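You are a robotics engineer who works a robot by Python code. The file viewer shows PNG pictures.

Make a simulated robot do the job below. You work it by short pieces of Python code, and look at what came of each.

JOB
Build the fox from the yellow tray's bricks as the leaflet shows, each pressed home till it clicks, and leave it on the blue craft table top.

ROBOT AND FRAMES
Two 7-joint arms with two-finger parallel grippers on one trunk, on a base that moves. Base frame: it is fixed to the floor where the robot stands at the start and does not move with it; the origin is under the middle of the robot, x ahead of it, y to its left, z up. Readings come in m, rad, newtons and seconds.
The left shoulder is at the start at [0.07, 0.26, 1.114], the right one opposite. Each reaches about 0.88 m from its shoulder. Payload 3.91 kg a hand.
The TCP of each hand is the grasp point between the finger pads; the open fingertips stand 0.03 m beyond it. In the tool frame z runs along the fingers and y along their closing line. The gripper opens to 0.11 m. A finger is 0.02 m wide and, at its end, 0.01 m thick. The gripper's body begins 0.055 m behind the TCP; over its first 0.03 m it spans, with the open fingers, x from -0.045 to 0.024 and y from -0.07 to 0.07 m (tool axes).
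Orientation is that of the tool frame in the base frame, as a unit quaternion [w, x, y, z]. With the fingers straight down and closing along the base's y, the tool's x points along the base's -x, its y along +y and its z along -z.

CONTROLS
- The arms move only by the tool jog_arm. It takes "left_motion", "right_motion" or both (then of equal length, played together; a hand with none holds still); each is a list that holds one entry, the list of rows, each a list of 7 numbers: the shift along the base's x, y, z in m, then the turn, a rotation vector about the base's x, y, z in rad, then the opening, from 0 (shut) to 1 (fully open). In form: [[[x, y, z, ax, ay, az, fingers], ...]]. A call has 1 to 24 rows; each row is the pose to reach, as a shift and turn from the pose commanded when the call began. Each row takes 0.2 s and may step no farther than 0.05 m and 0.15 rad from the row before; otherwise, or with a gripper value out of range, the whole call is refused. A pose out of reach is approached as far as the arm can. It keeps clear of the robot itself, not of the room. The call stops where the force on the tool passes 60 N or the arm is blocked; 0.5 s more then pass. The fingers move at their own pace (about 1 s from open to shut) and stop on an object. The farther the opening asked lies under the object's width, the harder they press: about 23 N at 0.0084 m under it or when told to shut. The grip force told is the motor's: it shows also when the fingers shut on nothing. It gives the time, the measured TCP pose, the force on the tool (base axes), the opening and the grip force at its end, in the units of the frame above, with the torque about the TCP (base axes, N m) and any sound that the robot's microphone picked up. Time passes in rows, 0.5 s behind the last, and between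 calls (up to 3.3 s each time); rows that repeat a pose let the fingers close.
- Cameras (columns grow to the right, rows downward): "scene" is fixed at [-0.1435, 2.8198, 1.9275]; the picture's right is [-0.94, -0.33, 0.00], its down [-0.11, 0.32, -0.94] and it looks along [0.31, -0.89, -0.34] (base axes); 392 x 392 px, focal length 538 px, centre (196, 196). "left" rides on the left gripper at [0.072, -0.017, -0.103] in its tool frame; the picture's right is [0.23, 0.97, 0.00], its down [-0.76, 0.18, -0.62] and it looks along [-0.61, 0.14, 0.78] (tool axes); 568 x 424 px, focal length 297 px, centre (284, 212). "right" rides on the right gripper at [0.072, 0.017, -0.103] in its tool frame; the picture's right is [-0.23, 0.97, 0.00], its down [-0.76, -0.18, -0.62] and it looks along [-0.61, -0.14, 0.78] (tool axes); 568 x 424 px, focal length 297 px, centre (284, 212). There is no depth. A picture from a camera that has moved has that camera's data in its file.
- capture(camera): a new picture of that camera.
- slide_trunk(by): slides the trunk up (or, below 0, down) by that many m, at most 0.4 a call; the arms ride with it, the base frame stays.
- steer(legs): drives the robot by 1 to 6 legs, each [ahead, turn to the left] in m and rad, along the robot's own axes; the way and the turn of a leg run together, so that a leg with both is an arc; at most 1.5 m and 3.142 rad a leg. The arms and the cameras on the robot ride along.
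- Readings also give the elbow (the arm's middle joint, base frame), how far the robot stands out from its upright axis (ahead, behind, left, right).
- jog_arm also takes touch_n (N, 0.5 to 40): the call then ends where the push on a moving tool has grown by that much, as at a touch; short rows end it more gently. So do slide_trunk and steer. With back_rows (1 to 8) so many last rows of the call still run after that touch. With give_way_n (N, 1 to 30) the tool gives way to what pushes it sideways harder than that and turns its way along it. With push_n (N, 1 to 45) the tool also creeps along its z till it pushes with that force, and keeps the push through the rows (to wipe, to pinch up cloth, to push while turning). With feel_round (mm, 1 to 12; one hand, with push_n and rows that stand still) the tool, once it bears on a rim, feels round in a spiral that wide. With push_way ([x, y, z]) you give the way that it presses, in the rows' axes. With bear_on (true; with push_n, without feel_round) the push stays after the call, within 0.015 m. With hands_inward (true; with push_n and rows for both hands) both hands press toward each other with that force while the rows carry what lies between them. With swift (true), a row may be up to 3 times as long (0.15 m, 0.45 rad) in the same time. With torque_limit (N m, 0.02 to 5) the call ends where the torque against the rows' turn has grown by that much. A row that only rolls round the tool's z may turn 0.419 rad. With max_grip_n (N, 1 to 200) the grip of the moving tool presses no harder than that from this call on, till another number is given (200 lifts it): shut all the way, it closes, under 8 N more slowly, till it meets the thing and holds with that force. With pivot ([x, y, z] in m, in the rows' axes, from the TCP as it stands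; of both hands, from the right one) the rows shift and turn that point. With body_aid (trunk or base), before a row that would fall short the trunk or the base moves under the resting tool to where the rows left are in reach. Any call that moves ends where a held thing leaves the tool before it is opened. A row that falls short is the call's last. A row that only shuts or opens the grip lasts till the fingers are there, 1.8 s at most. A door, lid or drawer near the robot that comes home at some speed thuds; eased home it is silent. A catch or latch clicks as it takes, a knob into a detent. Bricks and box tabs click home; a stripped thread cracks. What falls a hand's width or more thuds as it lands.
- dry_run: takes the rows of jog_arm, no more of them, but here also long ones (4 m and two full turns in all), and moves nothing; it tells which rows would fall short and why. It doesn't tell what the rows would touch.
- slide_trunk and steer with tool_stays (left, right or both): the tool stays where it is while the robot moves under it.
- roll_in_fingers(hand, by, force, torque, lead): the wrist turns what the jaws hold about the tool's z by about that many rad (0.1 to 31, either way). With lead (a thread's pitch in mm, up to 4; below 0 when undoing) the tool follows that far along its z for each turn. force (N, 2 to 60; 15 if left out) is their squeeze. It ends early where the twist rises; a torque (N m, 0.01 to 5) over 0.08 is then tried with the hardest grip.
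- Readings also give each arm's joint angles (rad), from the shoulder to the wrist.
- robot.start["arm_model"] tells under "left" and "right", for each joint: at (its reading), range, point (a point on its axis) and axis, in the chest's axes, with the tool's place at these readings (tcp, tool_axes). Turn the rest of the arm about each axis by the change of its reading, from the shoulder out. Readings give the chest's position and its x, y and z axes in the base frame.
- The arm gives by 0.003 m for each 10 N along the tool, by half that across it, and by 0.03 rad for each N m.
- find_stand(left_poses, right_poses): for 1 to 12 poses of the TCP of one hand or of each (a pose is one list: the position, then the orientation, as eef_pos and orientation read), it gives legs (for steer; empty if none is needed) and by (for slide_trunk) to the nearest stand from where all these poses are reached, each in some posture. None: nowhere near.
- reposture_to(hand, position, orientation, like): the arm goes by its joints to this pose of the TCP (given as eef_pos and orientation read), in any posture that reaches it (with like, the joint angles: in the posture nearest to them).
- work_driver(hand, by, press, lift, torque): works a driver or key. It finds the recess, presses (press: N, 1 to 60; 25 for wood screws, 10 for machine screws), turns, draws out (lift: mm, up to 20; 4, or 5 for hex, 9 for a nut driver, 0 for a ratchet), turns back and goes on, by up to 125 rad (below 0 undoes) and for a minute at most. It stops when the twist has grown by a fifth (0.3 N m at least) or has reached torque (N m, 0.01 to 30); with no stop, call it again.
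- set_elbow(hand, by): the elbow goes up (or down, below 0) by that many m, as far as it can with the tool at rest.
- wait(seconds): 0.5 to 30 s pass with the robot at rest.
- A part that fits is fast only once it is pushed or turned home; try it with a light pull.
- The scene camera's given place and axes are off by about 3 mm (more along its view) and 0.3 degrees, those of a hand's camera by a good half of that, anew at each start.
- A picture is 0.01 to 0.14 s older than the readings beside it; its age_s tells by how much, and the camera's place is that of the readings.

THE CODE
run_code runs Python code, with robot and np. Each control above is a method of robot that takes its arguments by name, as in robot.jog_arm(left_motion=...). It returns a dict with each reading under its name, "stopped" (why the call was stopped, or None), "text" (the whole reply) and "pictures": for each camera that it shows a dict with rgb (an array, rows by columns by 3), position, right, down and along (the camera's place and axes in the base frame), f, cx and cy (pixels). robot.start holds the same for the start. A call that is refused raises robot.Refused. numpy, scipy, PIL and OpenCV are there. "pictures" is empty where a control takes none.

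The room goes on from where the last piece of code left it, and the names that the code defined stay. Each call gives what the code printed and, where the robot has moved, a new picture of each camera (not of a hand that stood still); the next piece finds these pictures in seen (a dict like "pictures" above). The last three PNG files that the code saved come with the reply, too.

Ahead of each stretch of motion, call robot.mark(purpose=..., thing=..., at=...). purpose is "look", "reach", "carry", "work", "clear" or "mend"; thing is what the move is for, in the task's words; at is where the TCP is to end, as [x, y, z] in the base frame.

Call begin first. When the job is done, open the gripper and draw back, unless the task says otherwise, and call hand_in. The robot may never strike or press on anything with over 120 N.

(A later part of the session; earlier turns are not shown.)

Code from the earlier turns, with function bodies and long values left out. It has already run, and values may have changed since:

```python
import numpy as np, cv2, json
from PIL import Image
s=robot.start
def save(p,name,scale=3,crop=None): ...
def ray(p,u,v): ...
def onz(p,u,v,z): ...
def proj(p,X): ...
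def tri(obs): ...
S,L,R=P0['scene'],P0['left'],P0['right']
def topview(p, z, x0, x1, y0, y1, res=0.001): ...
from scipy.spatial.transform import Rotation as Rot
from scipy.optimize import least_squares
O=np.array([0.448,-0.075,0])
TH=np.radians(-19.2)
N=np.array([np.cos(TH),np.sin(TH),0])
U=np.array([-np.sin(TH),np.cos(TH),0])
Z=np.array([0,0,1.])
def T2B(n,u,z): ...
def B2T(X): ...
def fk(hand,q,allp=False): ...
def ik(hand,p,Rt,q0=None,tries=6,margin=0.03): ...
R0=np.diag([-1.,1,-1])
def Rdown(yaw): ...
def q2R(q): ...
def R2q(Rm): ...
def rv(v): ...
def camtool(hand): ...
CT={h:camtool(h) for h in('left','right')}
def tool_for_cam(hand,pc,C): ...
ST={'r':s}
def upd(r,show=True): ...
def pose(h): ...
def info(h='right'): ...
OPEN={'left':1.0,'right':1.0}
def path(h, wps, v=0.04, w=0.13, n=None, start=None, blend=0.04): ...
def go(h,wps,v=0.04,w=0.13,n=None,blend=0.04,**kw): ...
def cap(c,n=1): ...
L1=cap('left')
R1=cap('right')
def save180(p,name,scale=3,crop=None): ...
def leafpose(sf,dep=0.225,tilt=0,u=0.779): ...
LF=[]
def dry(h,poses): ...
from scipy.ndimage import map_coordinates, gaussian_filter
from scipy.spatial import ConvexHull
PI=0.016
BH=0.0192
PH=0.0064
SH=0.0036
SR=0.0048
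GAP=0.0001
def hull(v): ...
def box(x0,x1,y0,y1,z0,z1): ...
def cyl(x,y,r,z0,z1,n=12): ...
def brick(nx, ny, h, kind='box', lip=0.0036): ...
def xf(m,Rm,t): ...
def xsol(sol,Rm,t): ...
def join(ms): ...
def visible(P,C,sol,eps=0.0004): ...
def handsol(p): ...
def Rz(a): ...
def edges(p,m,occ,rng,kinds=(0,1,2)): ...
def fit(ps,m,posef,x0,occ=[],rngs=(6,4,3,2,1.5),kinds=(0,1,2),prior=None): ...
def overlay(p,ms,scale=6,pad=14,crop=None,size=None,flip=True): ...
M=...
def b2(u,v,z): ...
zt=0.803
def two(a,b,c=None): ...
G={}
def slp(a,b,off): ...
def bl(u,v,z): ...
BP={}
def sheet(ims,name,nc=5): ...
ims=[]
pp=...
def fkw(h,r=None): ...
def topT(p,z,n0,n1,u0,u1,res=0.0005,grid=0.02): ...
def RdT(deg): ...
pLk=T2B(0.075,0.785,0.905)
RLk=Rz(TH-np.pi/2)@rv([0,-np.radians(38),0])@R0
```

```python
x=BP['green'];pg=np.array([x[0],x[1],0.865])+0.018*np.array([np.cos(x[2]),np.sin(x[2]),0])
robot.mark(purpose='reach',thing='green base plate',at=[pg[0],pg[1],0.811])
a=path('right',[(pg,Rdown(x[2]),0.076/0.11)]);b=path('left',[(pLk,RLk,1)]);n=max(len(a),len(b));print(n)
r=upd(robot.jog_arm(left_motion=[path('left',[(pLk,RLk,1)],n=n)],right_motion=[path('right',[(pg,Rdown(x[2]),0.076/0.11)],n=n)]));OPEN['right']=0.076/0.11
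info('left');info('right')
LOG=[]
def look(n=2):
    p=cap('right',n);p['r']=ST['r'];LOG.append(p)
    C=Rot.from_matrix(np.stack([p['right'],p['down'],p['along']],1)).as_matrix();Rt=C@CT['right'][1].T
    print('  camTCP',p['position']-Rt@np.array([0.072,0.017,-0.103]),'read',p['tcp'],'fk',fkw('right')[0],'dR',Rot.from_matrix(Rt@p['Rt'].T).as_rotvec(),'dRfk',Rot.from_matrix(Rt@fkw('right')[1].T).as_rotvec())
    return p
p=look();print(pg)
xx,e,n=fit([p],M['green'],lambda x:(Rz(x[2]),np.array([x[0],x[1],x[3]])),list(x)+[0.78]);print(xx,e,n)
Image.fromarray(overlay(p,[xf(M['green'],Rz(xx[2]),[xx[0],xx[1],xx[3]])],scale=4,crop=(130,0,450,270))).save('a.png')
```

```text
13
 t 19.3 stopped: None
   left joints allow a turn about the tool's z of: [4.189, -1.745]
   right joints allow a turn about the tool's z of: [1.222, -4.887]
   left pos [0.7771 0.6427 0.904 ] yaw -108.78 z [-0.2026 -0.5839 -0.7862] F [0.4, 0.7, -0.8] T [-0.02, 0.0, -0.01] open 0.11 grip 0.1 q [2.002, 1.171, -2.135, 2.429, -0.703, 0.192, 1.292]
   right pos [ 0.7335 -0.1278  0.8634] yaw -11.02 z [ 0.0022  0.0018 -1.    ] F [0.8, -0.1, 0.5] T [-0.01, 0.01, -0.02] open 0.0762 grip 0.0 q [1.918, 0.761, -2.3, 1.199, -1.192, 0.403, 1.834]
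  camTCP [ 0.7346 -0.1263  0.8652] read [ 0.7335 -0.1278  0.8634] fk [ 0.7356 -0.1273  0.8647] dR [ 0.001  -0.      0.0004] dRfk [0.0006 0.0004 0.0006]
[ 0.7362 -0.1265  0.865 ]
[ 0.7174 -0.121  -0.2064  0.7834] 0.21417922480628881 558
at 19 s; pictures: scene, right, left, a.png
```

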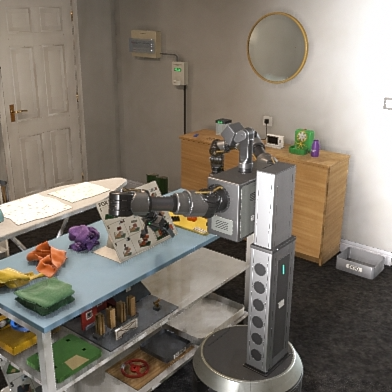

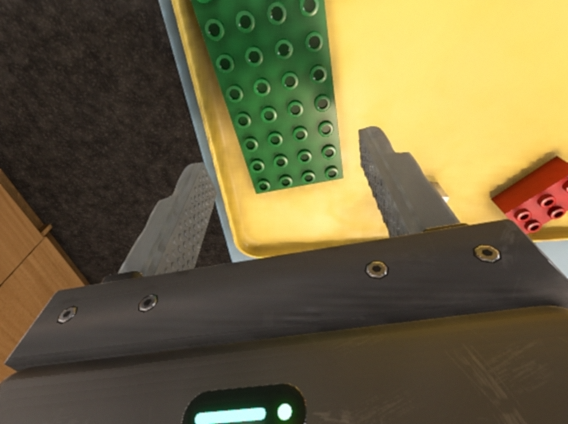

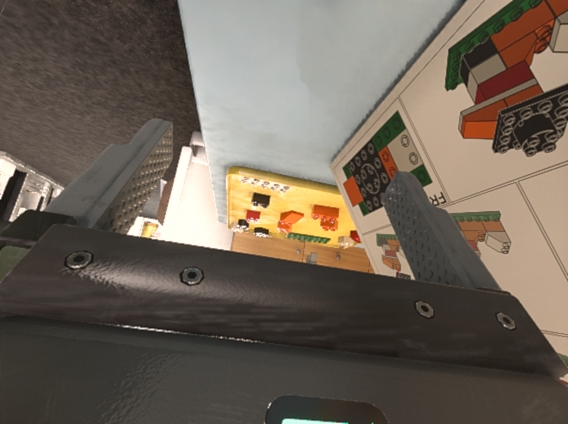

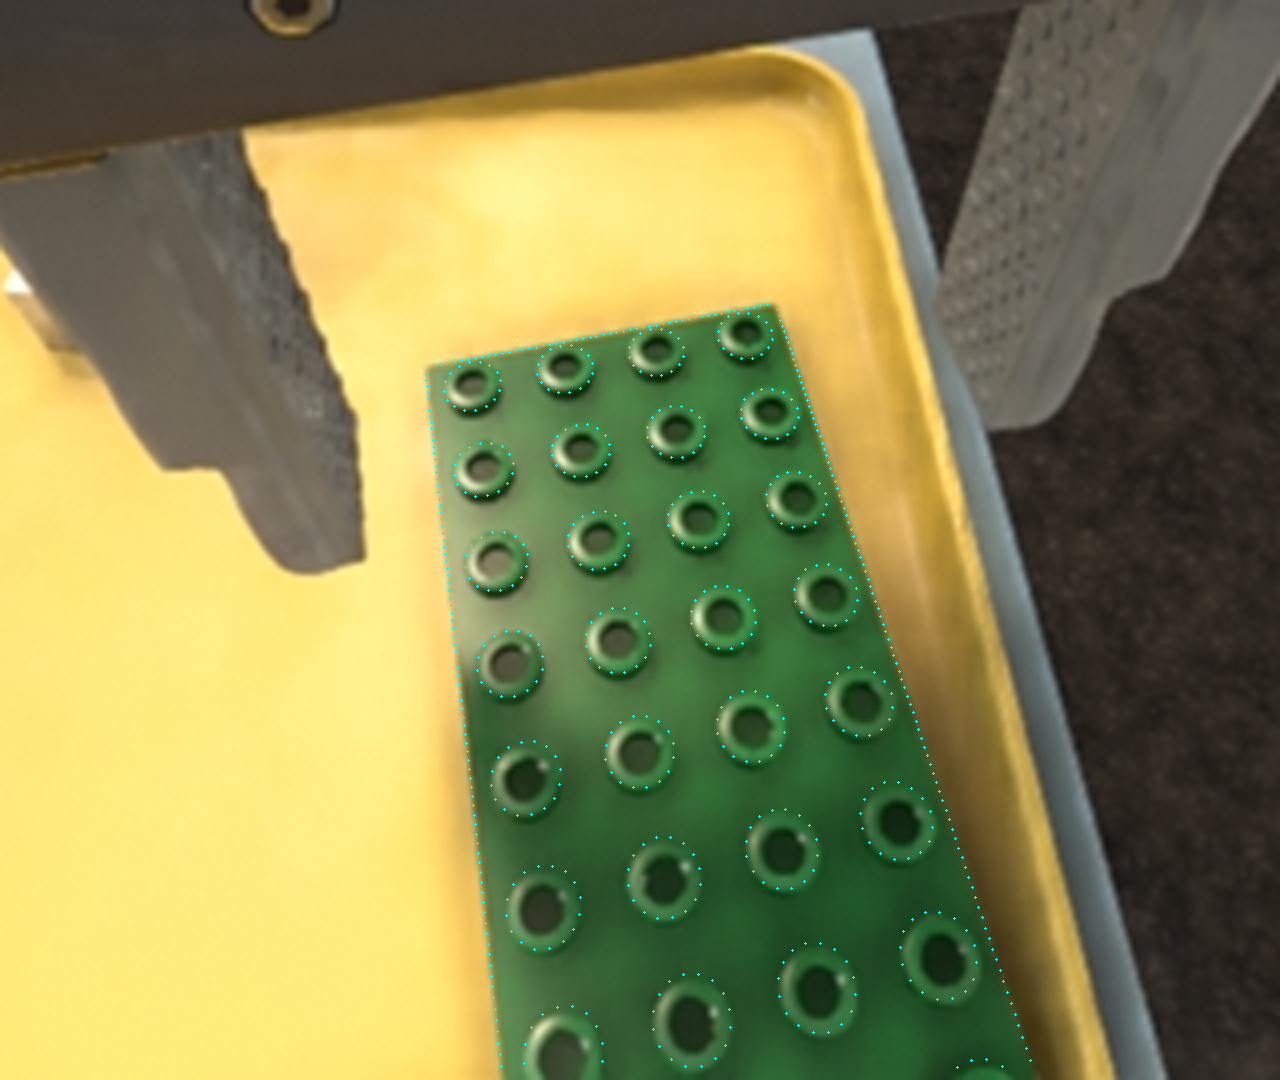

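```python
PG=p
def toolcam(p,t=None,Rc=None):
    t=np.array([0.072,0.017,-0.103]) if t is None else t;Rc=CT['right'][1] if Rc is None else Rc
    return dict(rgb=p['rgb'],position=t,right=Rc[:,0],down=Rc[:,1],along=Rc[:,2],f=p['f'],cx=p['cx'],cy=p['cy'],tcp=np.zeros(3),Rt=np.eye(3),opening=p['opening'])
def zoom(p,crop,scale,pts=[],gamma=1):
    im=cv2.resize(np.ascontiguousarray(p['rgb'][crop[1]:crop[3],crop[0]:crop[2]]).astype(np.uint8),None,fx=scale,fy=scale,interpolation=cv2.INTER_CUBIC)
    im=(255*(im/255.)**gamma).astype(np.uint8)
    for u,v in pts: cv2.circle(im,(int((u-crop[0])*scale),int((v-crop[1])*scale)),2,(255,0,0),-1)
    return im
ims=[]
for q in (R1,PG):
    tc=toolcam(q);o=q['opening']/2
    for sg in(-1,1):
        pts=proj(tc,[[x,sg*(o+dy),z] for x,dy in((0.01,0),(-0.01,0),(0.01,0.01)) for z in(0.03,0.02,0.01,0)]);c=pts[0].astype(int)
        print(c);ims.append(zoom(q,(c[0]-40,c[1]-15,c[0]+50,c[1]+60),8,pts))
sheet(ims,'a.png',2)
Image.fromarray(np.hstack([topT(PG,z,0.22,0.36,-0.03,0.05,0.0002,0.01) for z in(0.783,0.7898,0.796)])).save('b.png')
print(tri([(PG,450-838/4,270-75/4),(R1,540-1155/3.5,260-95/3.5),(R,876/2.5,484/2.5)]))
```

```text
[174 167]
[395 119]
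[205 160]
[357 127]
(array([ 0.8167, -0.2014,  0.798 ]), [array([0.5, 2.5]), array([ 0.2, -0.1]), array([-0.3, -1.2])])
at 19 s; pictures: a.png, b.png
```

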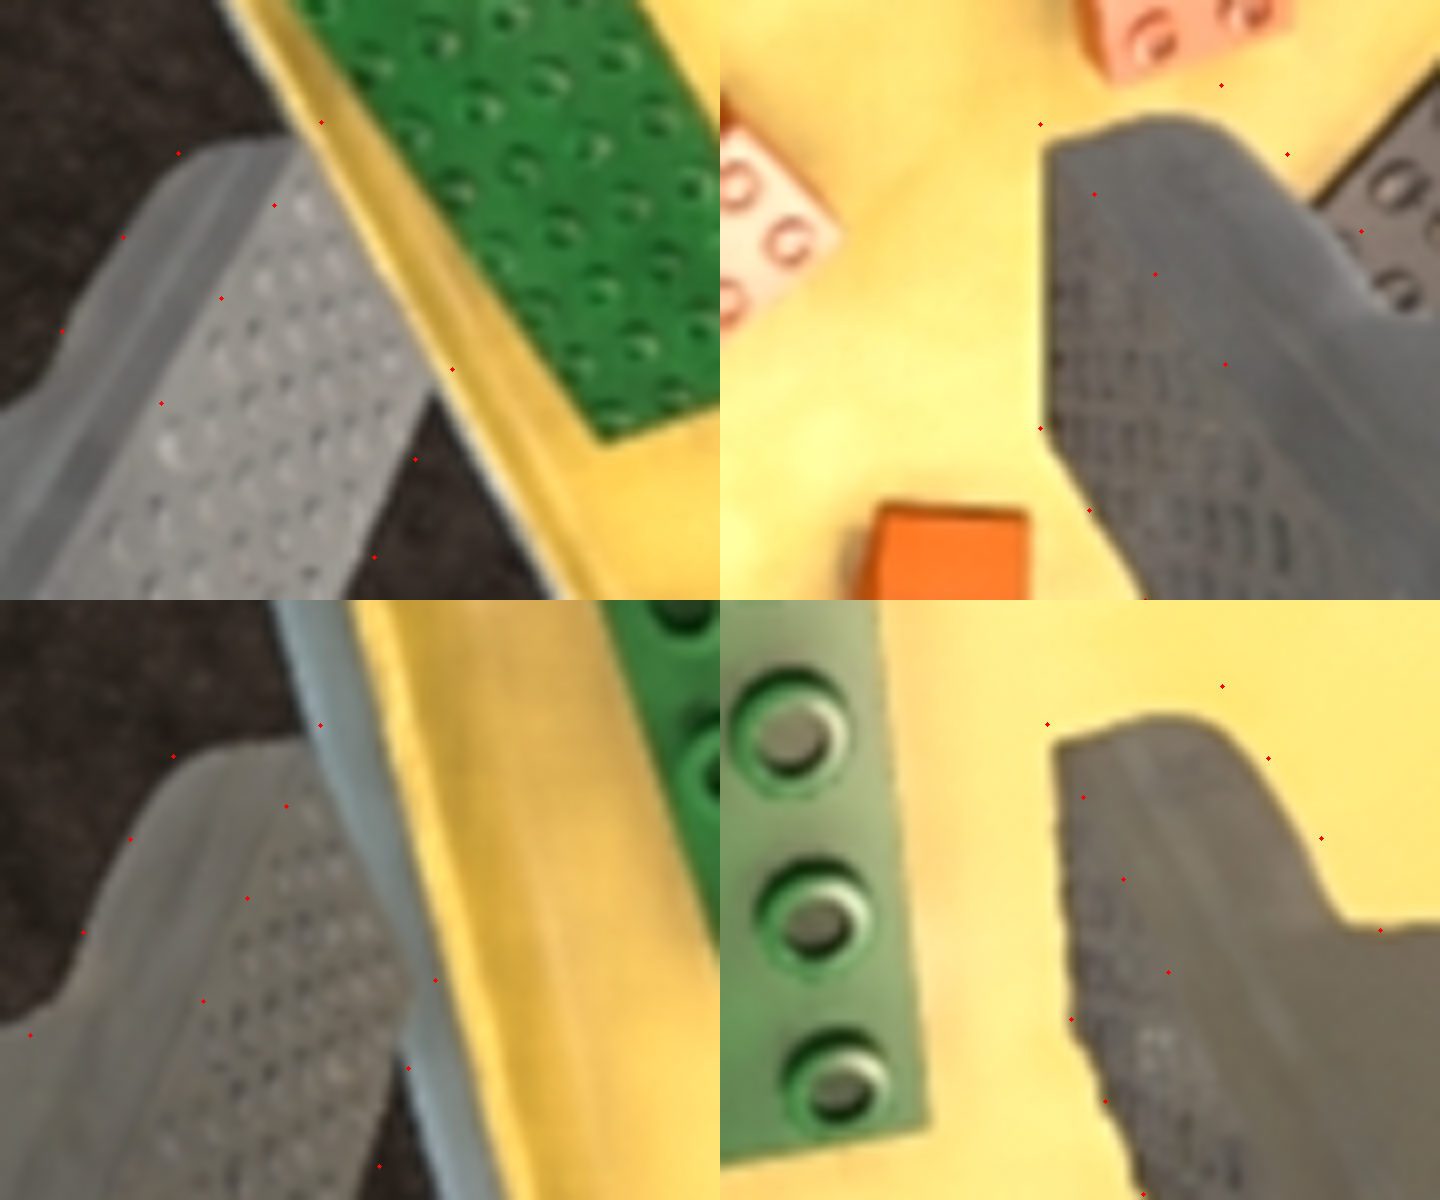

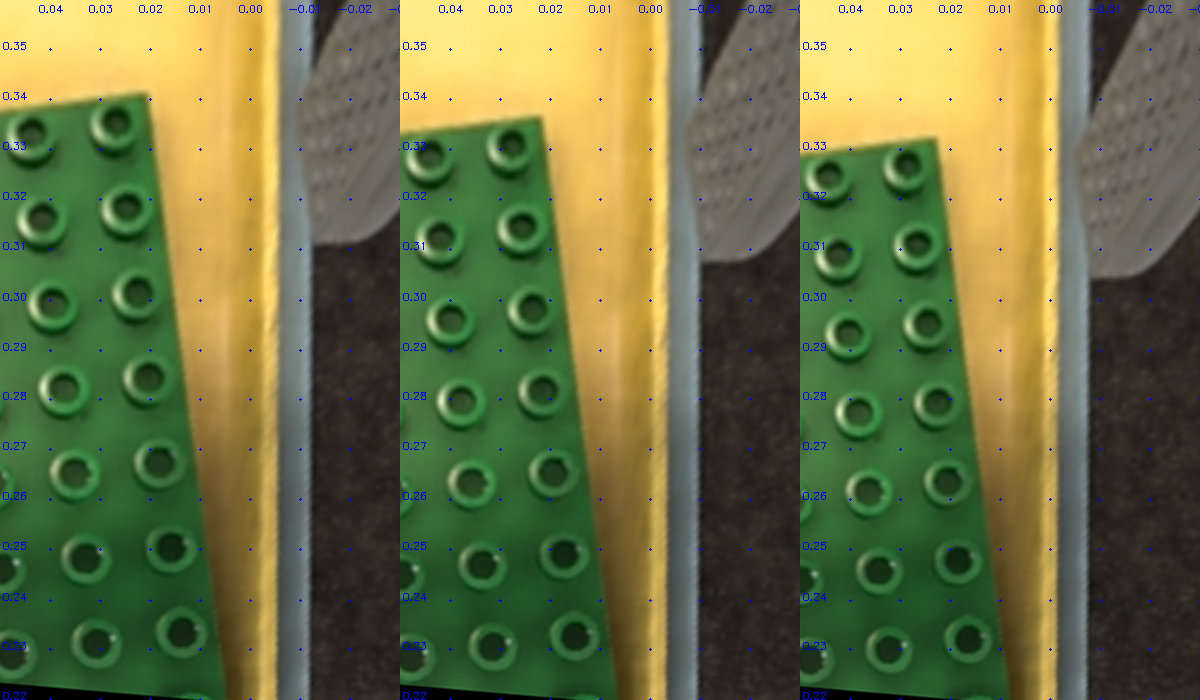

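```python
TC=np.array([0.072,0.017,-0.103]);RC=CT['right'][1]
def pose(h):
    r=ST['r']
    if h=='right' and 'est' in r: return r['est']
    a,b=fkw(h);return (np.array(r[h+'_eef_pos'])+a)/2,Rot.from_matrix([b,q2R(r[h+'_orientation'])]).mean().as_matrix()
def setcam(p):
    C=p['Rt']@RC;p.update(position=p['tcp']+p['Rt']@TC,right=C[:,0],down=C[:,1],along=C[:,2]);return p
def look(n=3):
    p=cap('right',n);r=p['r']=ST['r'];LOG.append(p)
    Rt=Rot.from_matrix(np.stack([p['right'],p['down'],p['along']],1)).as_matrix()@CT['right'][1].T
    a,b=fkw('right');p['src']=np.array([p['position']-Rt@np.array([0.072,0.017,-0.103]),r['right_eef_pos'],a])
    r['est']=(p['src'].mean(0),Rot.from_matrix([Rt,b,q2R(r['right_orientation'])]).mean().as_matrix())
    p['tcp'],p['Rt']=r['est'];print('  est',p['tcp'],'dev mm',np.round((p['src']-p['tcp'])*1000,1).tolist());return setcam(p)
def pz(x): return Rz(x[2]),np.array([x[0],x[1],x[3]])
p=look();xx,e,n=fit([p],M['green'],pz,xx);print(xx,e,n)
tp=np.r_[xx[:2],0]+Rz(xx[2])@[0.030,0.0015,0];Rg=Rdown(xx[2]);g=0.0715/0.11
robot.mark(purpose='reach',thing='green base plate',at=[tp[0],tp[1],0.813])
go('right',[(tp+0.833*Z,Rg,g)],v=0.02)
p=look();x2,e,n=fit([p],M['green'],pz,xx);print(x2,e,n,'in tool',p['Rt'].T@(pz(x2)[1]-p['tcp']))
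tp=np.r_[x2[:2],0]+Rz(x2[2])@[0.030,0.0015,0]
go('right',[(tp+0.828*Z,Rg,g),(tp+0.808*Z,Rg,g)],v=0.003,blend=0.002,touch_n=3)
p=look();x3,e,n=fit([p],M['green'],pz,xx);print(x3,e,n,'in tool',p['Rt'].T@(pz(x3)[1]-p['tcp']))
Image.fromarray(overlay(p,[xf(M['green'],*pz(x3))],scale=4,crop=(130,0,450,270))).save('a.png')
```

```text
est [ 0.7346 -0.1272  0.8644] dev mm [[-0.0, 0.8, 0.7], [-1.1, -0.6, -1.0], [1.1, -0.2, 0.3]]
[ 0.7174 -0.1219 -0.2067  0.7827] 0.21389548207888426 556
 t 20.4 stopped: None
   right joints allow a turn about the tool's z of: [1.396, -4.887]
   right pos [ 0.7474 -0.1265  0.8334] yaw -11.86 z [ 0.002  -0.0026 -1.    ] F [0.1, 0.0, 0.2] T [0.01, -0.01, 0.01] open 0.0731 grip 0.1 q [1.813, 0.735, -2.227, 1.119, -1.187, 0.365, 1.822]
  est [ 0.7474 -0.1262  0.8339] dev mm [[0.0, 0.6, 1.1], [-0.9, -0.3, -1.4], [0.9, -0.3, 0.3]]
[ 0.7175 -0.1214 -0.2051  0.7828] 0.2148340352557733 531 in tool [ 0.0303 -0.0013  0.0511]
 t 22.8 stopped: stopped in row 10 (right hand): the force on the tool changed by as much as was asked; the commanded pose now lies on the row's line, as far along as the tool got
   right joints allow a turn about the tool's z of: [1.396, -4.887]
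   stopped in row 10 (right hand): the force on the tool changed by as much as was asked; the commanded pose now lies on the row's line, as far along as the tool got
   right pos [ 0.7481 -0.1265  0.8151] yaw -11.92 z [-0.0003  0.0051 -1.    ] F [-0.7, 0.0, 0.2] T [0.03, 0.02, 0.0] open 0.0731 grip 0.0 q [1.768, 0.73, -2.218, 1.091, -1.162, 0.363, 1.813]
  est [ 0.7482 -0.1264  0.8151] dev mm [[0.1, 0.2, -0.0], [-0.2, 0.7, -0.3], [0.1, -0.9, 0.4]]
[ 0.7181 -0.1214 -0.2061  0.7827] 0.23317377796679445 533 in tool [ 0.0304 -0.0014  0.0324]
at 23 s; pictures: scene, right, a.png
```

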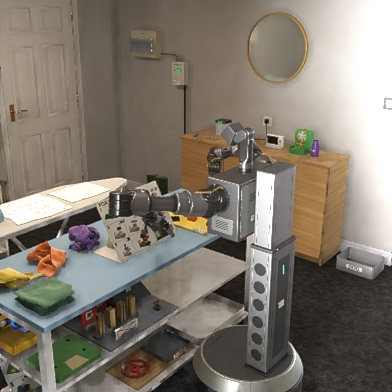

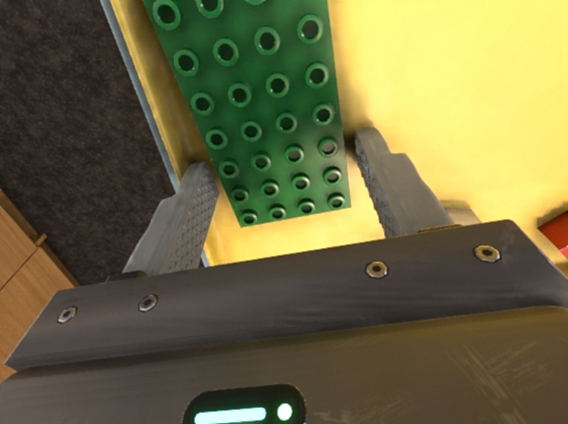

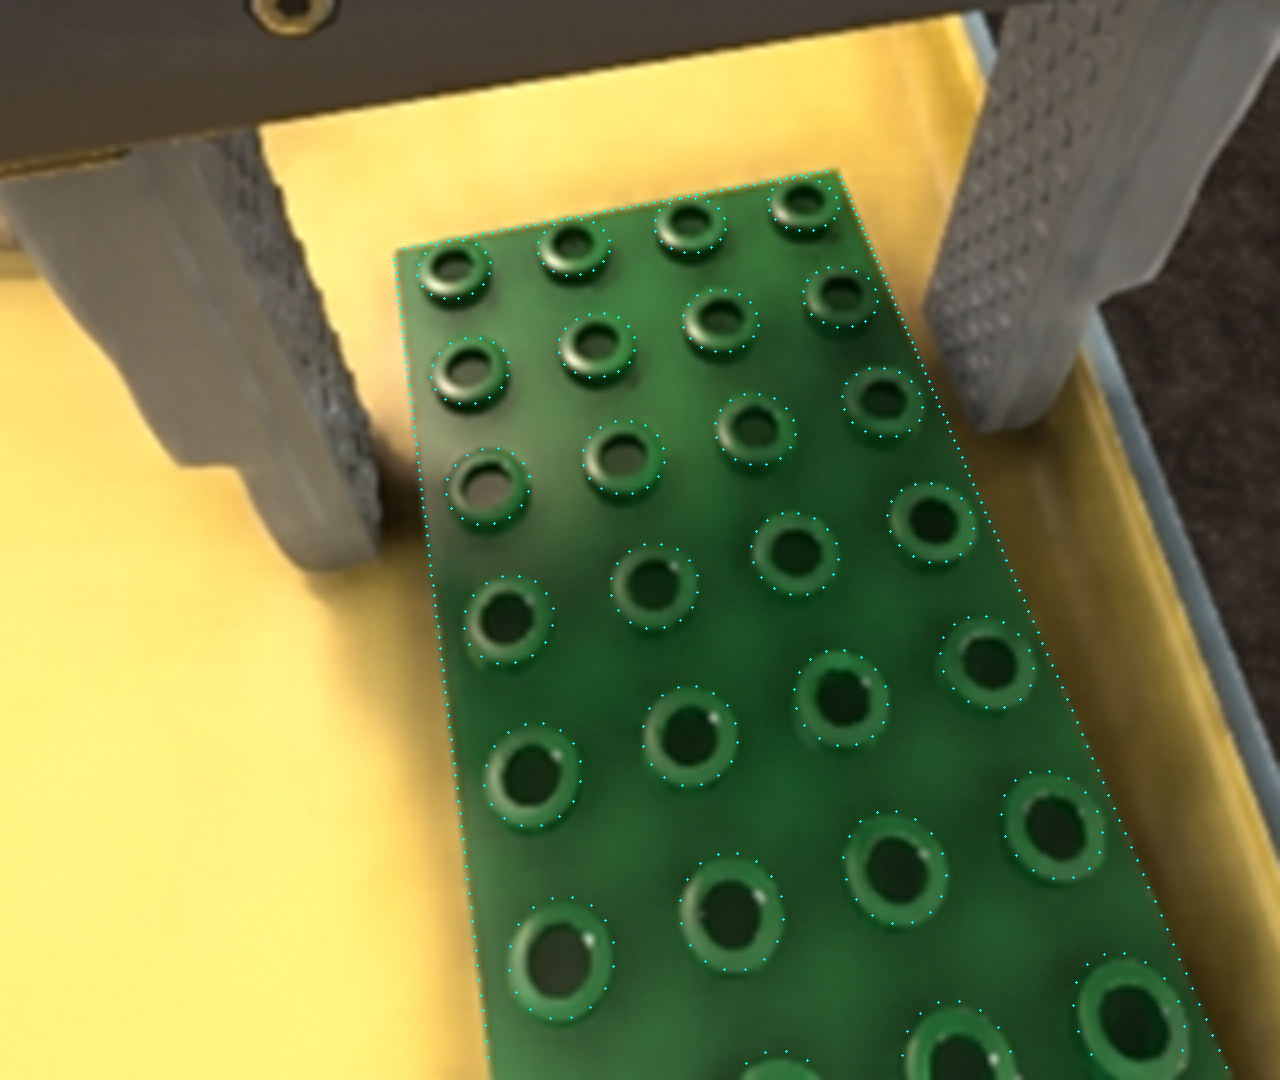

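```python
def grip(wd,rows=1,**kw):
    g=float(np.clip(wd/0.11,0,1));r=upd(robot.jog_arm(right_motion=[[[0,0,0,0,0,0,g]]*rows],**kw));OPEN['right']=g;info();return r
def upd(r,show=True):
    ST['r']=r
    print(' t',r.get('time'),'stopped:',r['stopped'])
    for l in r['text'].split('\n'):
        if not any(l.startswith(k) for k in('time','left_','right_','trunk','robot x','stands','chest','left joints','right joints')) and l!=r['stopped']: print('  >>',l)
    return r
grip(0.054)
p0,Ra=pose('right');site=T2B(0.085,0.627,0.825)
robot.mark(purpose='carry',thing='green base plate',at=[site[0],site[1],0.811])
if 0.058<ST['r']['right_opening']<0.066:
    go('right',[(p0+0.085*Z,None,None),(site+0.075*Z,RdT(90),None),(site,None,None)],blend=0.035)
p=look();tc=toolcam(p)
def ph(x): return rv([x[4],x[5],0])@R0@Rz(x[2]),np.array([x[0],x[1],x[3]])
xh,e,n=fit([tc],M['green'],ph,[0.0304,0,0,0.0324,0,0]);print(xh,e,n)
Image.fromarray(overlay(tc,[xf(M['green'],*ph(xh))],scale=4,crop=(130,0,450,270))).save('a.png')
```

```text
t 23.3 stopped: None
   right pos [ 0.7483 -0.1259  0.8157] yaw -11.91 z [-0.0004  0.0055 -1.    ] F [0.8, 0.1, -0.4] T [0.0, -0.02, 0.0] open 0.0625 grip 19.5 q [1.77, 0.73, -2.217, 1.094, -1.164, 0.363, 1.815]
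 t 28.8 stopped: None
   right pos [0.7354 0.4886 0.8229] yaw 70.52 z [ 0.0031 -0.0006 -1.    ] F [1.1, 0.7, 0.0] T [0.07, 0.03, -0.04] open 0.0625 grip 19.5 q [1.81, -0.267, -1.923, 1.798, -1.121, 0.124, 2.039]
  est [0.7354 0.4882 0.8232] dev mm [[-0.1, -0.8, 0.7], [-0.2, 1.1, -1.3], [0.3, -0.3, 0.6]]
[ 0.0304 -0.0009  0.0017  0.0325  0.0128 -0.0026] 0.2648490900015906 462
at 29 s; pictures: scene, right, a.png
```

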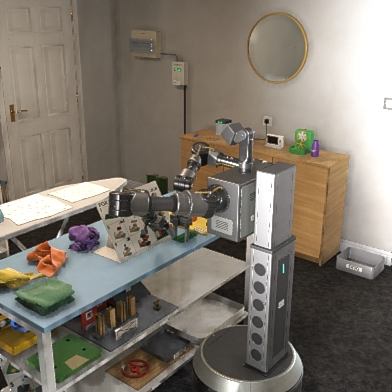

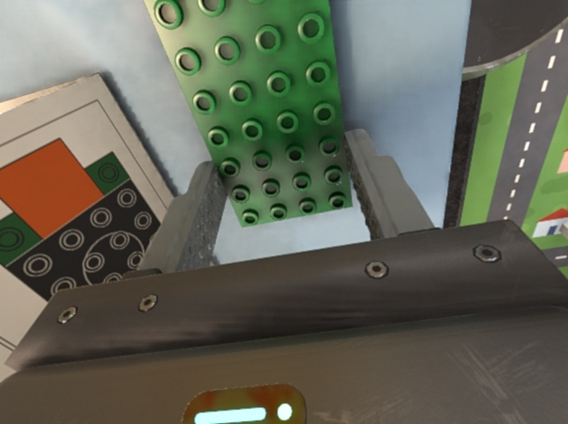

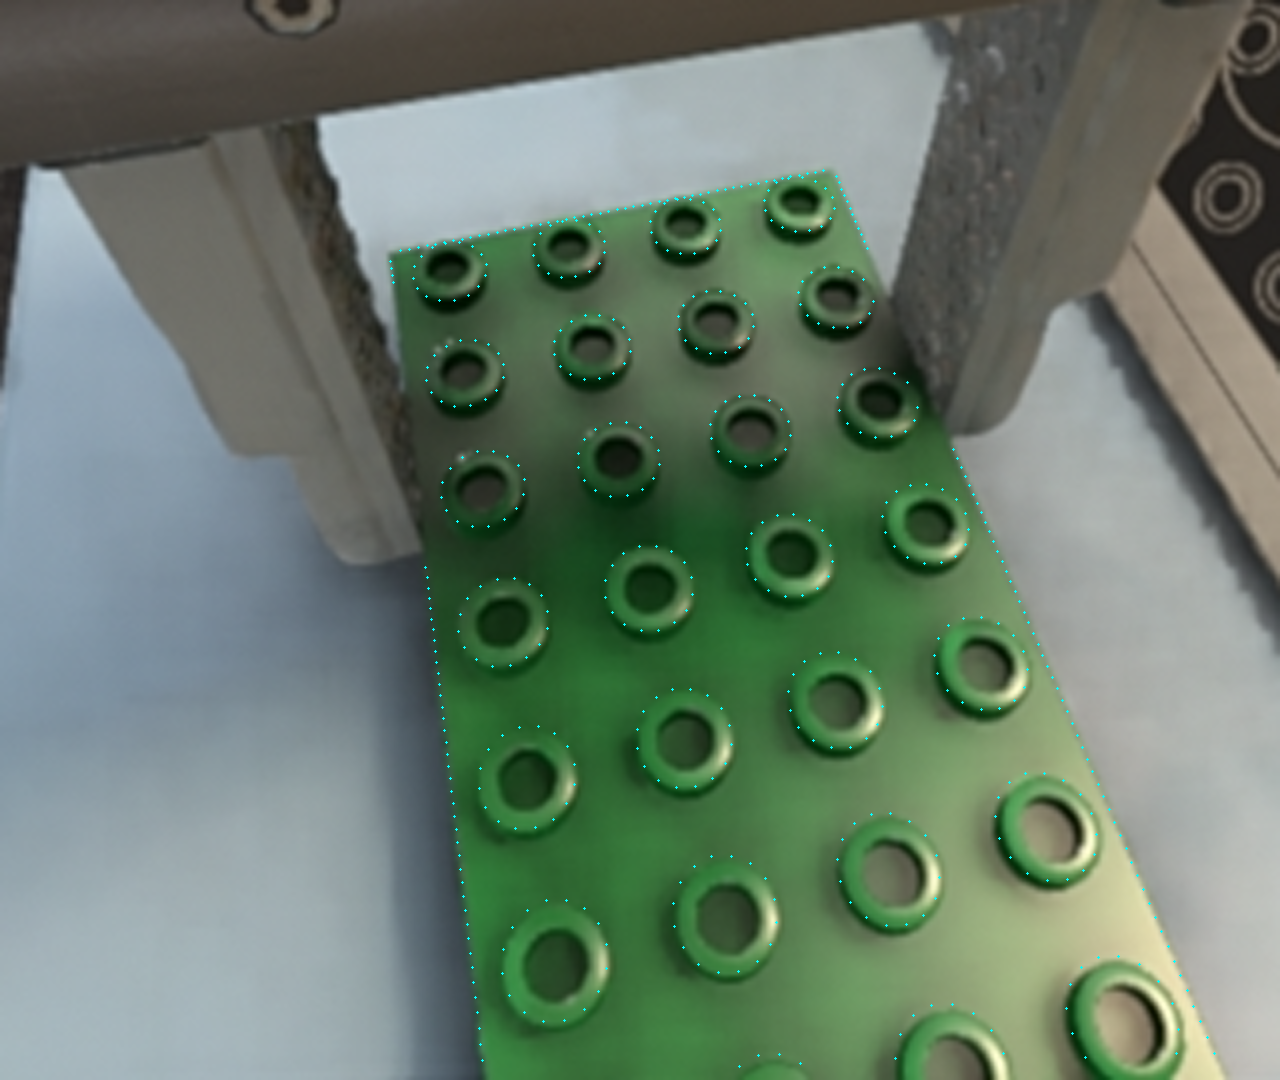

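```python
p0,Ra=pose('right')
go('right',[(p0-0.019*Z,None,None)],v=0.0035,blend=0.001,touch_n=4)
p=look();tc=toolcam(p);xh,e,n=fit([tc],M['green'],ph,xh);print(xh,e,n);print(p['tcp']+p['Rt']@ph(xh)[1])
q=cap('left',2);save180(q,'a.png',5,(170,60,420,260))
```

```text
t 30.5 stopped: stopped in row 6 (right hand): the force on the tool changed by as much as was asked; the commanded pose now lies on the row's line, as far along as the tool got
   right pos [0.7347 0.4877 0.8117] yaw 70.56 z [ 0.0027 -0.0015 -1.    ] F [-0.7, 0.1, -0.6] T [0.04, -0.01, 0.02] open 0.0625 grip 19.9 q [1.784, -0.272, -1.941, 1.791, -1.117, 0.101, 2.033]
  est [0.7349 0.4876 0.8118] dev mm [[0.3, -0.2, 0.2], [0.3, 0.4, -0.1], [-0.6, -0.2, -0.1]]
[ 0.0304 -0.0009  0.0016  0.0325  0.0116 -0.0025] 0.2731228307231517 449
[0.7257 0.4586 0.7793]
at 31 s; pictures: scene, right, a.png
```

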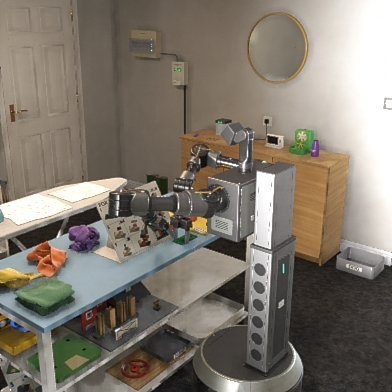

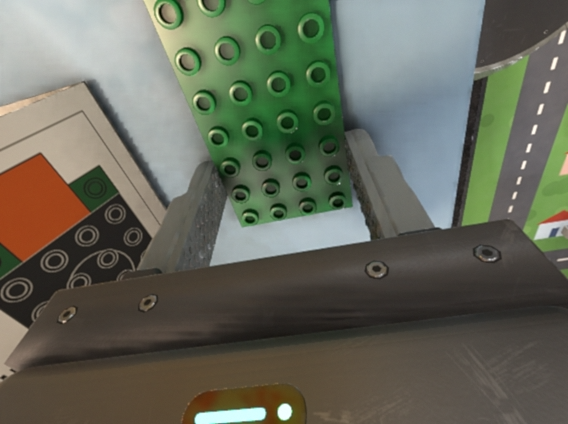

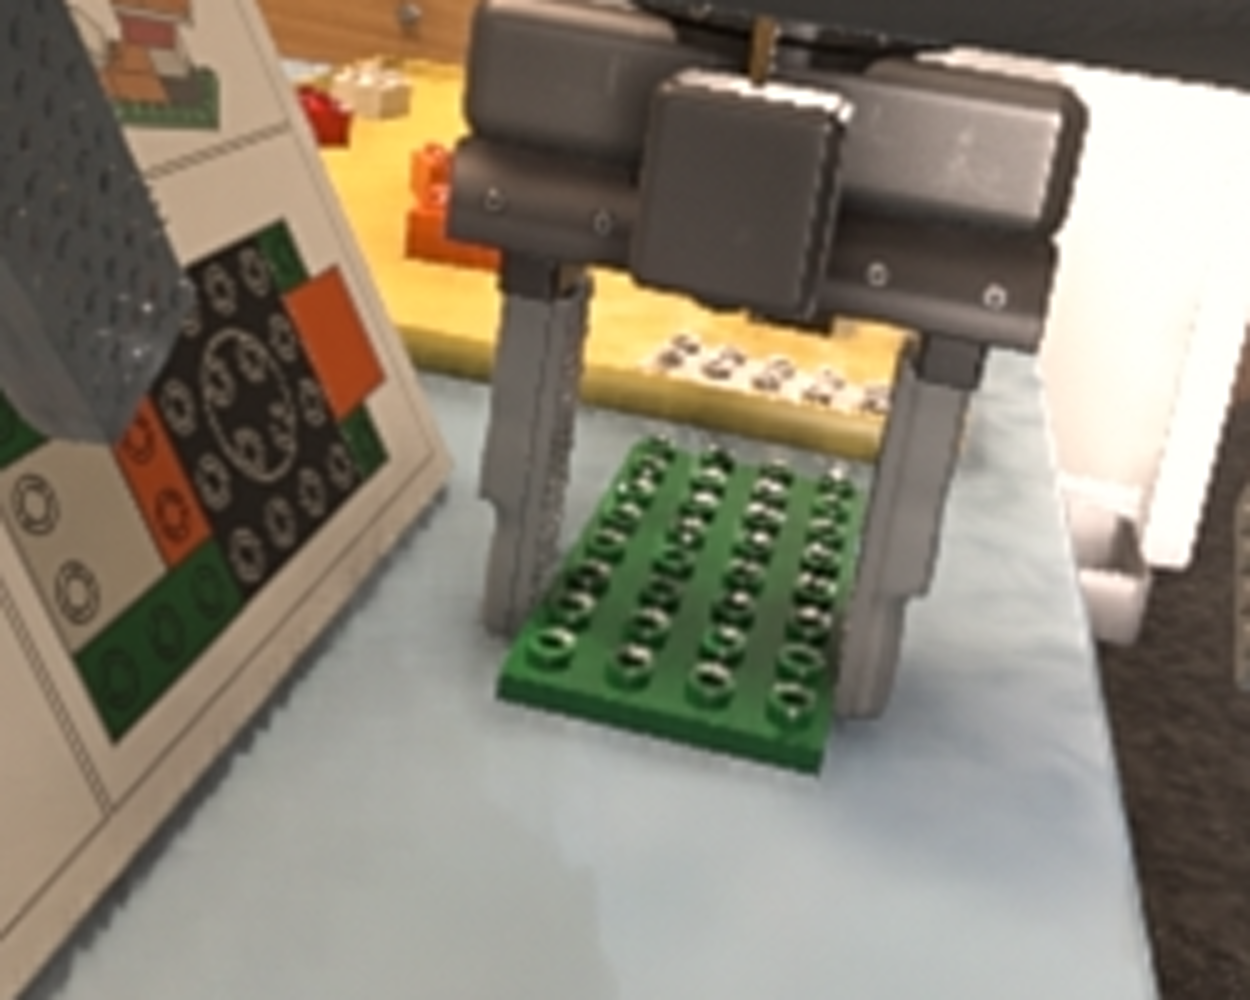

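```python
ZT=0.7827
PLAN=dict(green=(0,0,0),k22=(0.032,PH,0),o23=(-0.008,PH,0),o22a=(-0.048,PH,0),wsl=(-0.048,PH+BH,0),w22=(0.032,PH+BH,0),osl=(0,PH+BH,np.pi),r23=(0.024,PH+2*BH,0),w25=(0.040,PH+3*BH,0),osl3=(0.056,2*PH+3*BH,0),o22b=(0.016,2*PH+3*BH,0),k44=(0.016,2*PH+4*BH,0),kr=(0.016,3*PH+4*BH,0))
DONE=['green']
def part(k): return xf(M[k],Rz(PLAN[k][2]),[PLAN[k][0],0,PLAN[k][1]])
def built(): return join([part(k) for k in DONE])
robot.mark(purpose='clear',thing='green base plate',at=(pose('right')[0]+0.06*Z).tolist())
grip(0.074)
p=look();MP,e,n=fit([p],M['green'],pz,[0.7257,0.4586,np.radians(70.6),0.7793]);print(MP,e,n)
def approach(k,name,yawT,off=0,opening=0.048,hz=0.857,upz=0.06,zmin=0.87):
    # yawT: wanted tool yaw (table frame); the brick's own x axis is taken along the tool's -x
    x=BP[k].copy();step=np.pi/2 if k in('k22','o22a','o22b','w22','k44','kr') else np.pi
    yw=x[2]+np.round((np.radians(yawT)+TH-x[2])/step)*step
    if 'sl' not in k: x[2]=yw
    BP[k]=x;ST['dy']=yw-x[2]
    p0,Ra=pose('right');tp=np.r_[x[:2],hz]+Rz(yw)@[off,0,0]
    robot.mark(purpose='reach',thing=name,at=[tp[0],tp[1],ZT+0.039])
    z1=max(p0[2]+upz,zmin);mid=tp+(p0-tp)*0.15;mid[2]=max(hz+0.025,zmin)
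    y0=np.arctan2(-Ra[1,0],-Ra[0,0])
    go('right',[([p0[0],p0[1],z1],None,None),(mid,Rdown(y0+(yw-y0)*0.87),opening/0.11),(tp,Rdown(yw),None)],v=0.043,w=0.14,blend=0.03)
    return locate(k)
def locate(k,name='a.png'):
    p=look();x0=list(BP[k][:3])+[ZT]
    x,e,n=fit([p],M[k],pz,x0,rngs=(9,6,4,3,2,1.5),prior=[1,1,9,0.001]);print('  brick',x,'moved',x-x0,round(e,2),n);BP[k]=x
    Image.fromarray(overlay(p,[xf(M[k],*pz(x))],size=700,pad=25)).save(name);return p
approach('k22','black 2x2 brick',60)
```

```text
t 31.1 stopped: None
   right pos [0.7349 0.4882 0.8116] yaw 70.51 z [ 0.003  -0.0003 -1.    ] F [-0.1, 0.0, -0.1] T [0.0, 0.0, -0.01] open 0.0738 grip 0.1 q [1.784, -0.272, -1.941, 1.789, -1.115, 0.101, 2.033]
  est [0.7349 0.4881 0.8116] dev mm [[0.1, -0.3, 0.1], [0.1, 0.3, -0.3], [-0.1, -0.1, 0.2]]
[0.7258 0.4586 1.2337 0.7794] 0.3017791620169209 513
 t 35.1 stopped: None
   right pos [ 0.5825 -0.0788  0.8558] yaw 33.51 z [-0.004  -0.0045 -1.    ] F [0.3, -1.2, 0.1] T [0.01, -0.01, 0.02] open 0.0498 grip 0.1 q [2.073, 1.203, -2.229, 1.888, -1.342, 0.101, 1.269]
  est [ 0.5829 -0.0786  0.8565] dev mm [[0.7, 0.3, 1.4], [-0.7, 0.2, -1.5], [-0.0, -0.5, 0.1]]
  brick [ 0.5854 -0.0732  0.6117  0.7813] moved [ 0.0003  0.0041  0.0302 -0.0014] 0.27 228
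at 35 s; pictures: scene, right, a.png
```

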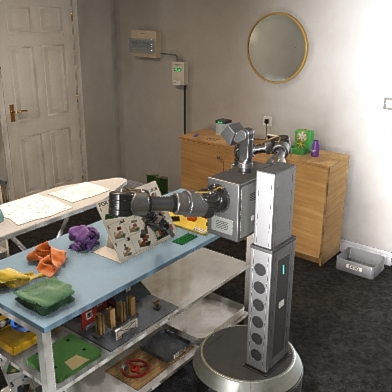

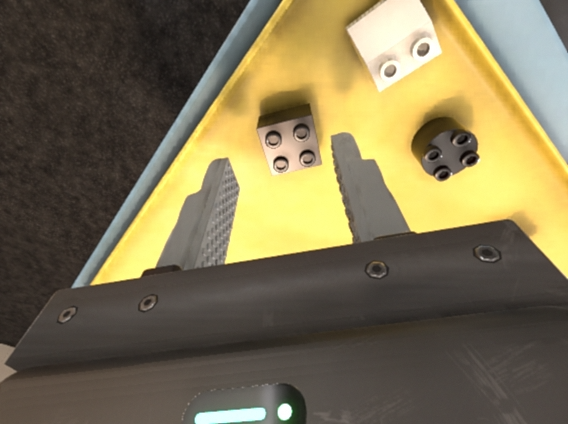

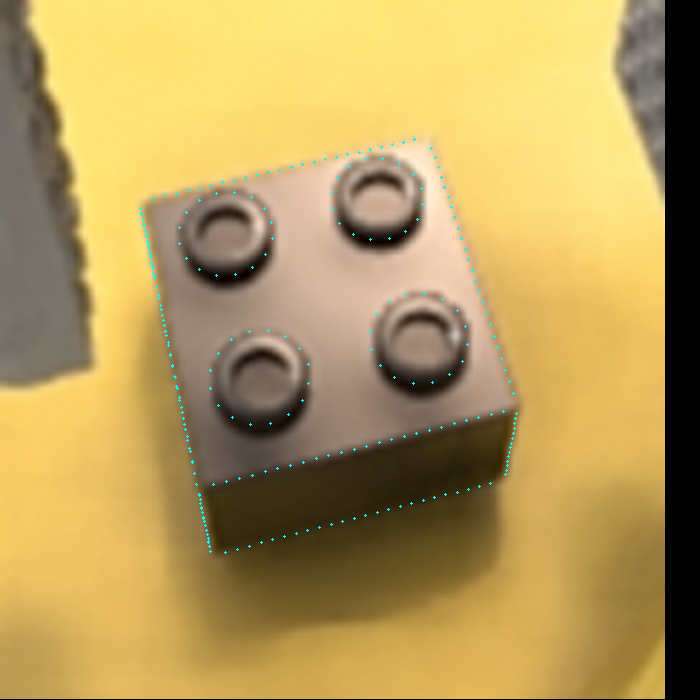

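```python
def fith(k,p,x0,prior=(1,1,1,0.0002,0.01,0.01),rngs=(5,3,2,1.5)):
    xh,e,n=fit([toolcam(p)],M[k],ph,x0,rngs=rngs,prior=prior);print('  held',xh,round(e,2),n);return xh
def take(k,off=0,dz=0.039,wd=0.032):
    x=BP[k];p=LOG[-1];c=np.array([x[0],x[1],x[3]+0.01]);d=c-p['position'];c=c+d*(ZT-x[3])/d[2]
    yw=x[2]+ST['dy'];tp=np.r_[c[:2],ZT+dz]+Rz(yw)@[off,0.0007,0]
    go('right',[(tp+0.016*Z,Rdown(yw),None),(tp,None,None)],v=0.014,blend=0.006)
    grip(wd-0.014)
    p=look();x0=[off,-0.0007,-ST['dy'],p['tcp'][2]-ZT,0,0]
    ST['xh']=fith(k,p,x0);ST['pick']=p
    ok=wd-0.004<p['opening']<wd+0.002;print('  gripped',ok);return ok
def target(k,dx=0,dz=0,mp=None):
    # tool pose that puts the held brick at its place, shifted by dx along the model and dz up
    mp=MP if mp is None else mp;xh=ST['xh'];Rm,t=pz(mp)
    Rt=Rdown(mp[2]+PLAN[k][2]-xh[2]);c=t+Rm@[PLAN[k][0]+dx,0,PLAN[k][1]+dz]
    return c-Rt@ph(xh)[1],Rt
def carry(k,name,dx=0,dz=0.022,zc=None):
    p0,Ra=pose('right');tp,Rt=target(k,dx,dz);robot.mark(purpose='carry',thing=name,at=target(k)[0].tolist())
    zc=max(0.885,tp[2]+0.025) if zc is None else zc
    y0=np.arctan2(-Ra[1,0],-Ra[0,0]);y0=(y0+1.3)%(2*np.pi)-1.3;y1=np.arctan2(-Rt[1,0],-Rt[0,0])
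    a=np.r_[p0[:2],0.885];b=np.r_[tp[:2],zc]
    go('right',[(a,None,None),((a+b)/2+[0,0,(zc-0.885)*0.3],Rdown((y0+y1)/2),None),(b,Rt,None),(tp,None,None)],v=0.043,w=0.14,blend=0.025)
    return check(k)
def check(k,name='a.png',zfix=0.0005):
    global MP
    p=look();xh=ST['xh']=fith(k,p,ST['xh'],rngs=(3,2,1.5))
    Rh,th=ph(xh);hw=xf(M[k],p['Rt']@Rh,p['tcp']+p['Rt']@th)
    x,e,n=fit([p],built(),pz,MP,occ=hw['sol'],prior=[1,1,1,zfix]);print('  model',x,'moved',x-MP,round(e,2),n);MP=x
    Rm,t=pz(MP);d=Rm.T@(p['tcp']+p['Rt']@th-t)-[PLAN[k][0],0,PLAN[k][1]]
    rr=Rot.from_matrix(Rm.T@p['Rt']@Rh@Rz(-PLAN[k][2])).as_rotvec()
    print('  OFFSET mm',np.round(d*1000,2),'rot deg',np.round(np.degrees(rr),2));ST['off']=d
    Image.fromarray(overlay(p,[xf(built(),Rm,t),hw],scale=4,crop=(170,0,400,250))).save(name);return p
if take('k22'): carry('k22','black 2x2 brick',dz=0.014)
```

```text
t 36.5 stopped: None
   right pos [ 0.5857 -0.0715  0.8222] yaw 34.78 z [ 0.0023 -0.0007 -1.    ] F [0.4, -0.2, -0.7] T [-0.02, 0.01, -0.03] open 0.0498 grip 0.1 q [1.974, 1.192, -2.231, 1.885, -1.25, 0.047, 1.262]
 t 37.3 stopped: None
   right pos [ 0.5853 -0.0717  0.8226] yaw 34.84 z [ 0.0024  0.0011 -1.    ] F [-0.1, -1.2, 0.2] T [0.0, -0.03, -0.02] open 0.0309 grip 23.1 q [1.976, 1.194, -2.231, 1.885, -1.251, 0.049, 1.26]
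  est [ 0.5853 -0.072   0.823 ] dev mm [[0.1, -0.7, 0.8], [-0.6, 0.9, -0.4], [0.6, -0.3, -0.4]]
  held [ 0.0008 -0.0009 -0.0016  0.0403 -0.0026  0.0003] 0.28 146
  gripped True
 t 41.4 stopped: None
   right pos [0.7352 0.4912 0.8379] yaw 71.02 z [ 0.0014 -0.0009 -1.    ] F [0.4, -0.5, -1.5] T [0.03, -0.01, 0.01] open 0.0309 grip 22.8 q [1.84, -0.264, -1.895, 1.801, -1.133, 0.157, 2.035]
  est [0.7361 0.491  0.8384] dev mm [[1.7, -0.4, 1.0], [-1.2, 0.1, -0.6], [-0.5, 0.3, -0.4]]
  held [ 0.0008 -0.0009 -0.0022  0.0403 -0.0027  0.0014] 0.21 102
  model [0.7247 0.4589 1.2326 0.7788] moved [-0.0011  0.0003 -0.0011 -0.0006] 0.33 297
  OFFSET mm [ 1.2  -1.03 12.87] rot deg [0.07 0.09 0.24]
at 41 s; pictures: scene, right, a.png
```

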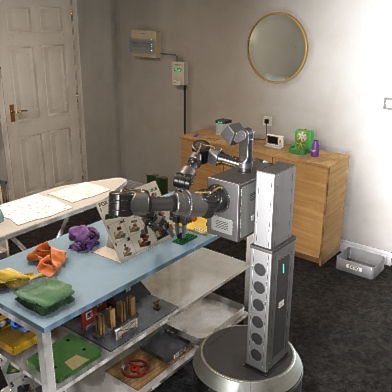

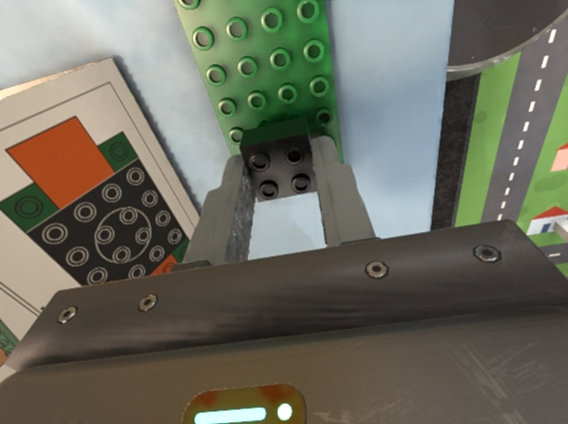

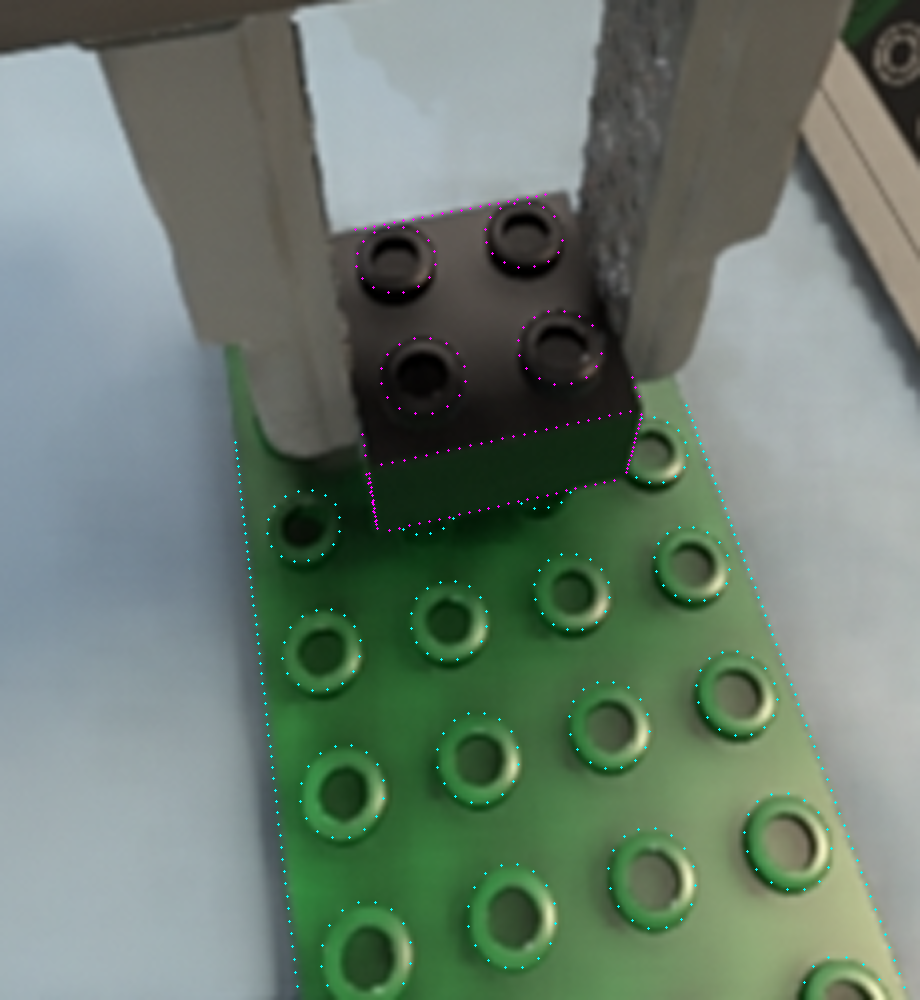

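```python
def near(k,dx=0,dz=0.0055):
    tp,Rt=target(k,dx,dz);go('right',[(tp,Rt,None)],v=0.008,n=2 if np.linalg.norm(tp-pose('right')[0])<0.012 else None);return check(k)
near('k22')
if np.hypot(*ST['off'][:2])<0.001:
    tp,Rt=target('k22');robot.mark(purpose='work',thing='black 2x2 brick',at=tp.tolist())
    go('right',[(tp+0.004*Z,Rt,None),(tp-0.001*Z,None,None)],n=4,blend=0.0,touch_n=6)
    check('k22','b.png')
```

```text
t 42.3 stopped: None
   right pos [0.7337 0.4903 0.8295] yaw 70.44 z [-0.0003  0.0007 -1.    ] F [0.7, 0.6, 0.0] T [0.01, -0.01, 0.03] open 0.0309 grip 23.1 q [1.822, -0.265, -1.906, 1.801, -1.129, 0.141, 2.044]
  est [0.7341 0.4901 0.8303] dev mm [[0.9, -0.3, 1.7], [-0.4, -0.1, -1.2], [-0.5, 0.5, -0.5]]
  held [ 0.0008 -0.0009 -0.0062  0.0403 -0.0034  0.0014] 0.26 105
  model [0.7239 0.4594 1.1854 0.7789] moved [-0.0008  0.0005 -0.0472  0.0001] 0.43 163
  OFFSET mm [-0.49  1.2   4.72] rot deg [0.24 0.08 2.16]
at 42 s; pictures: scene, right, a.png
```

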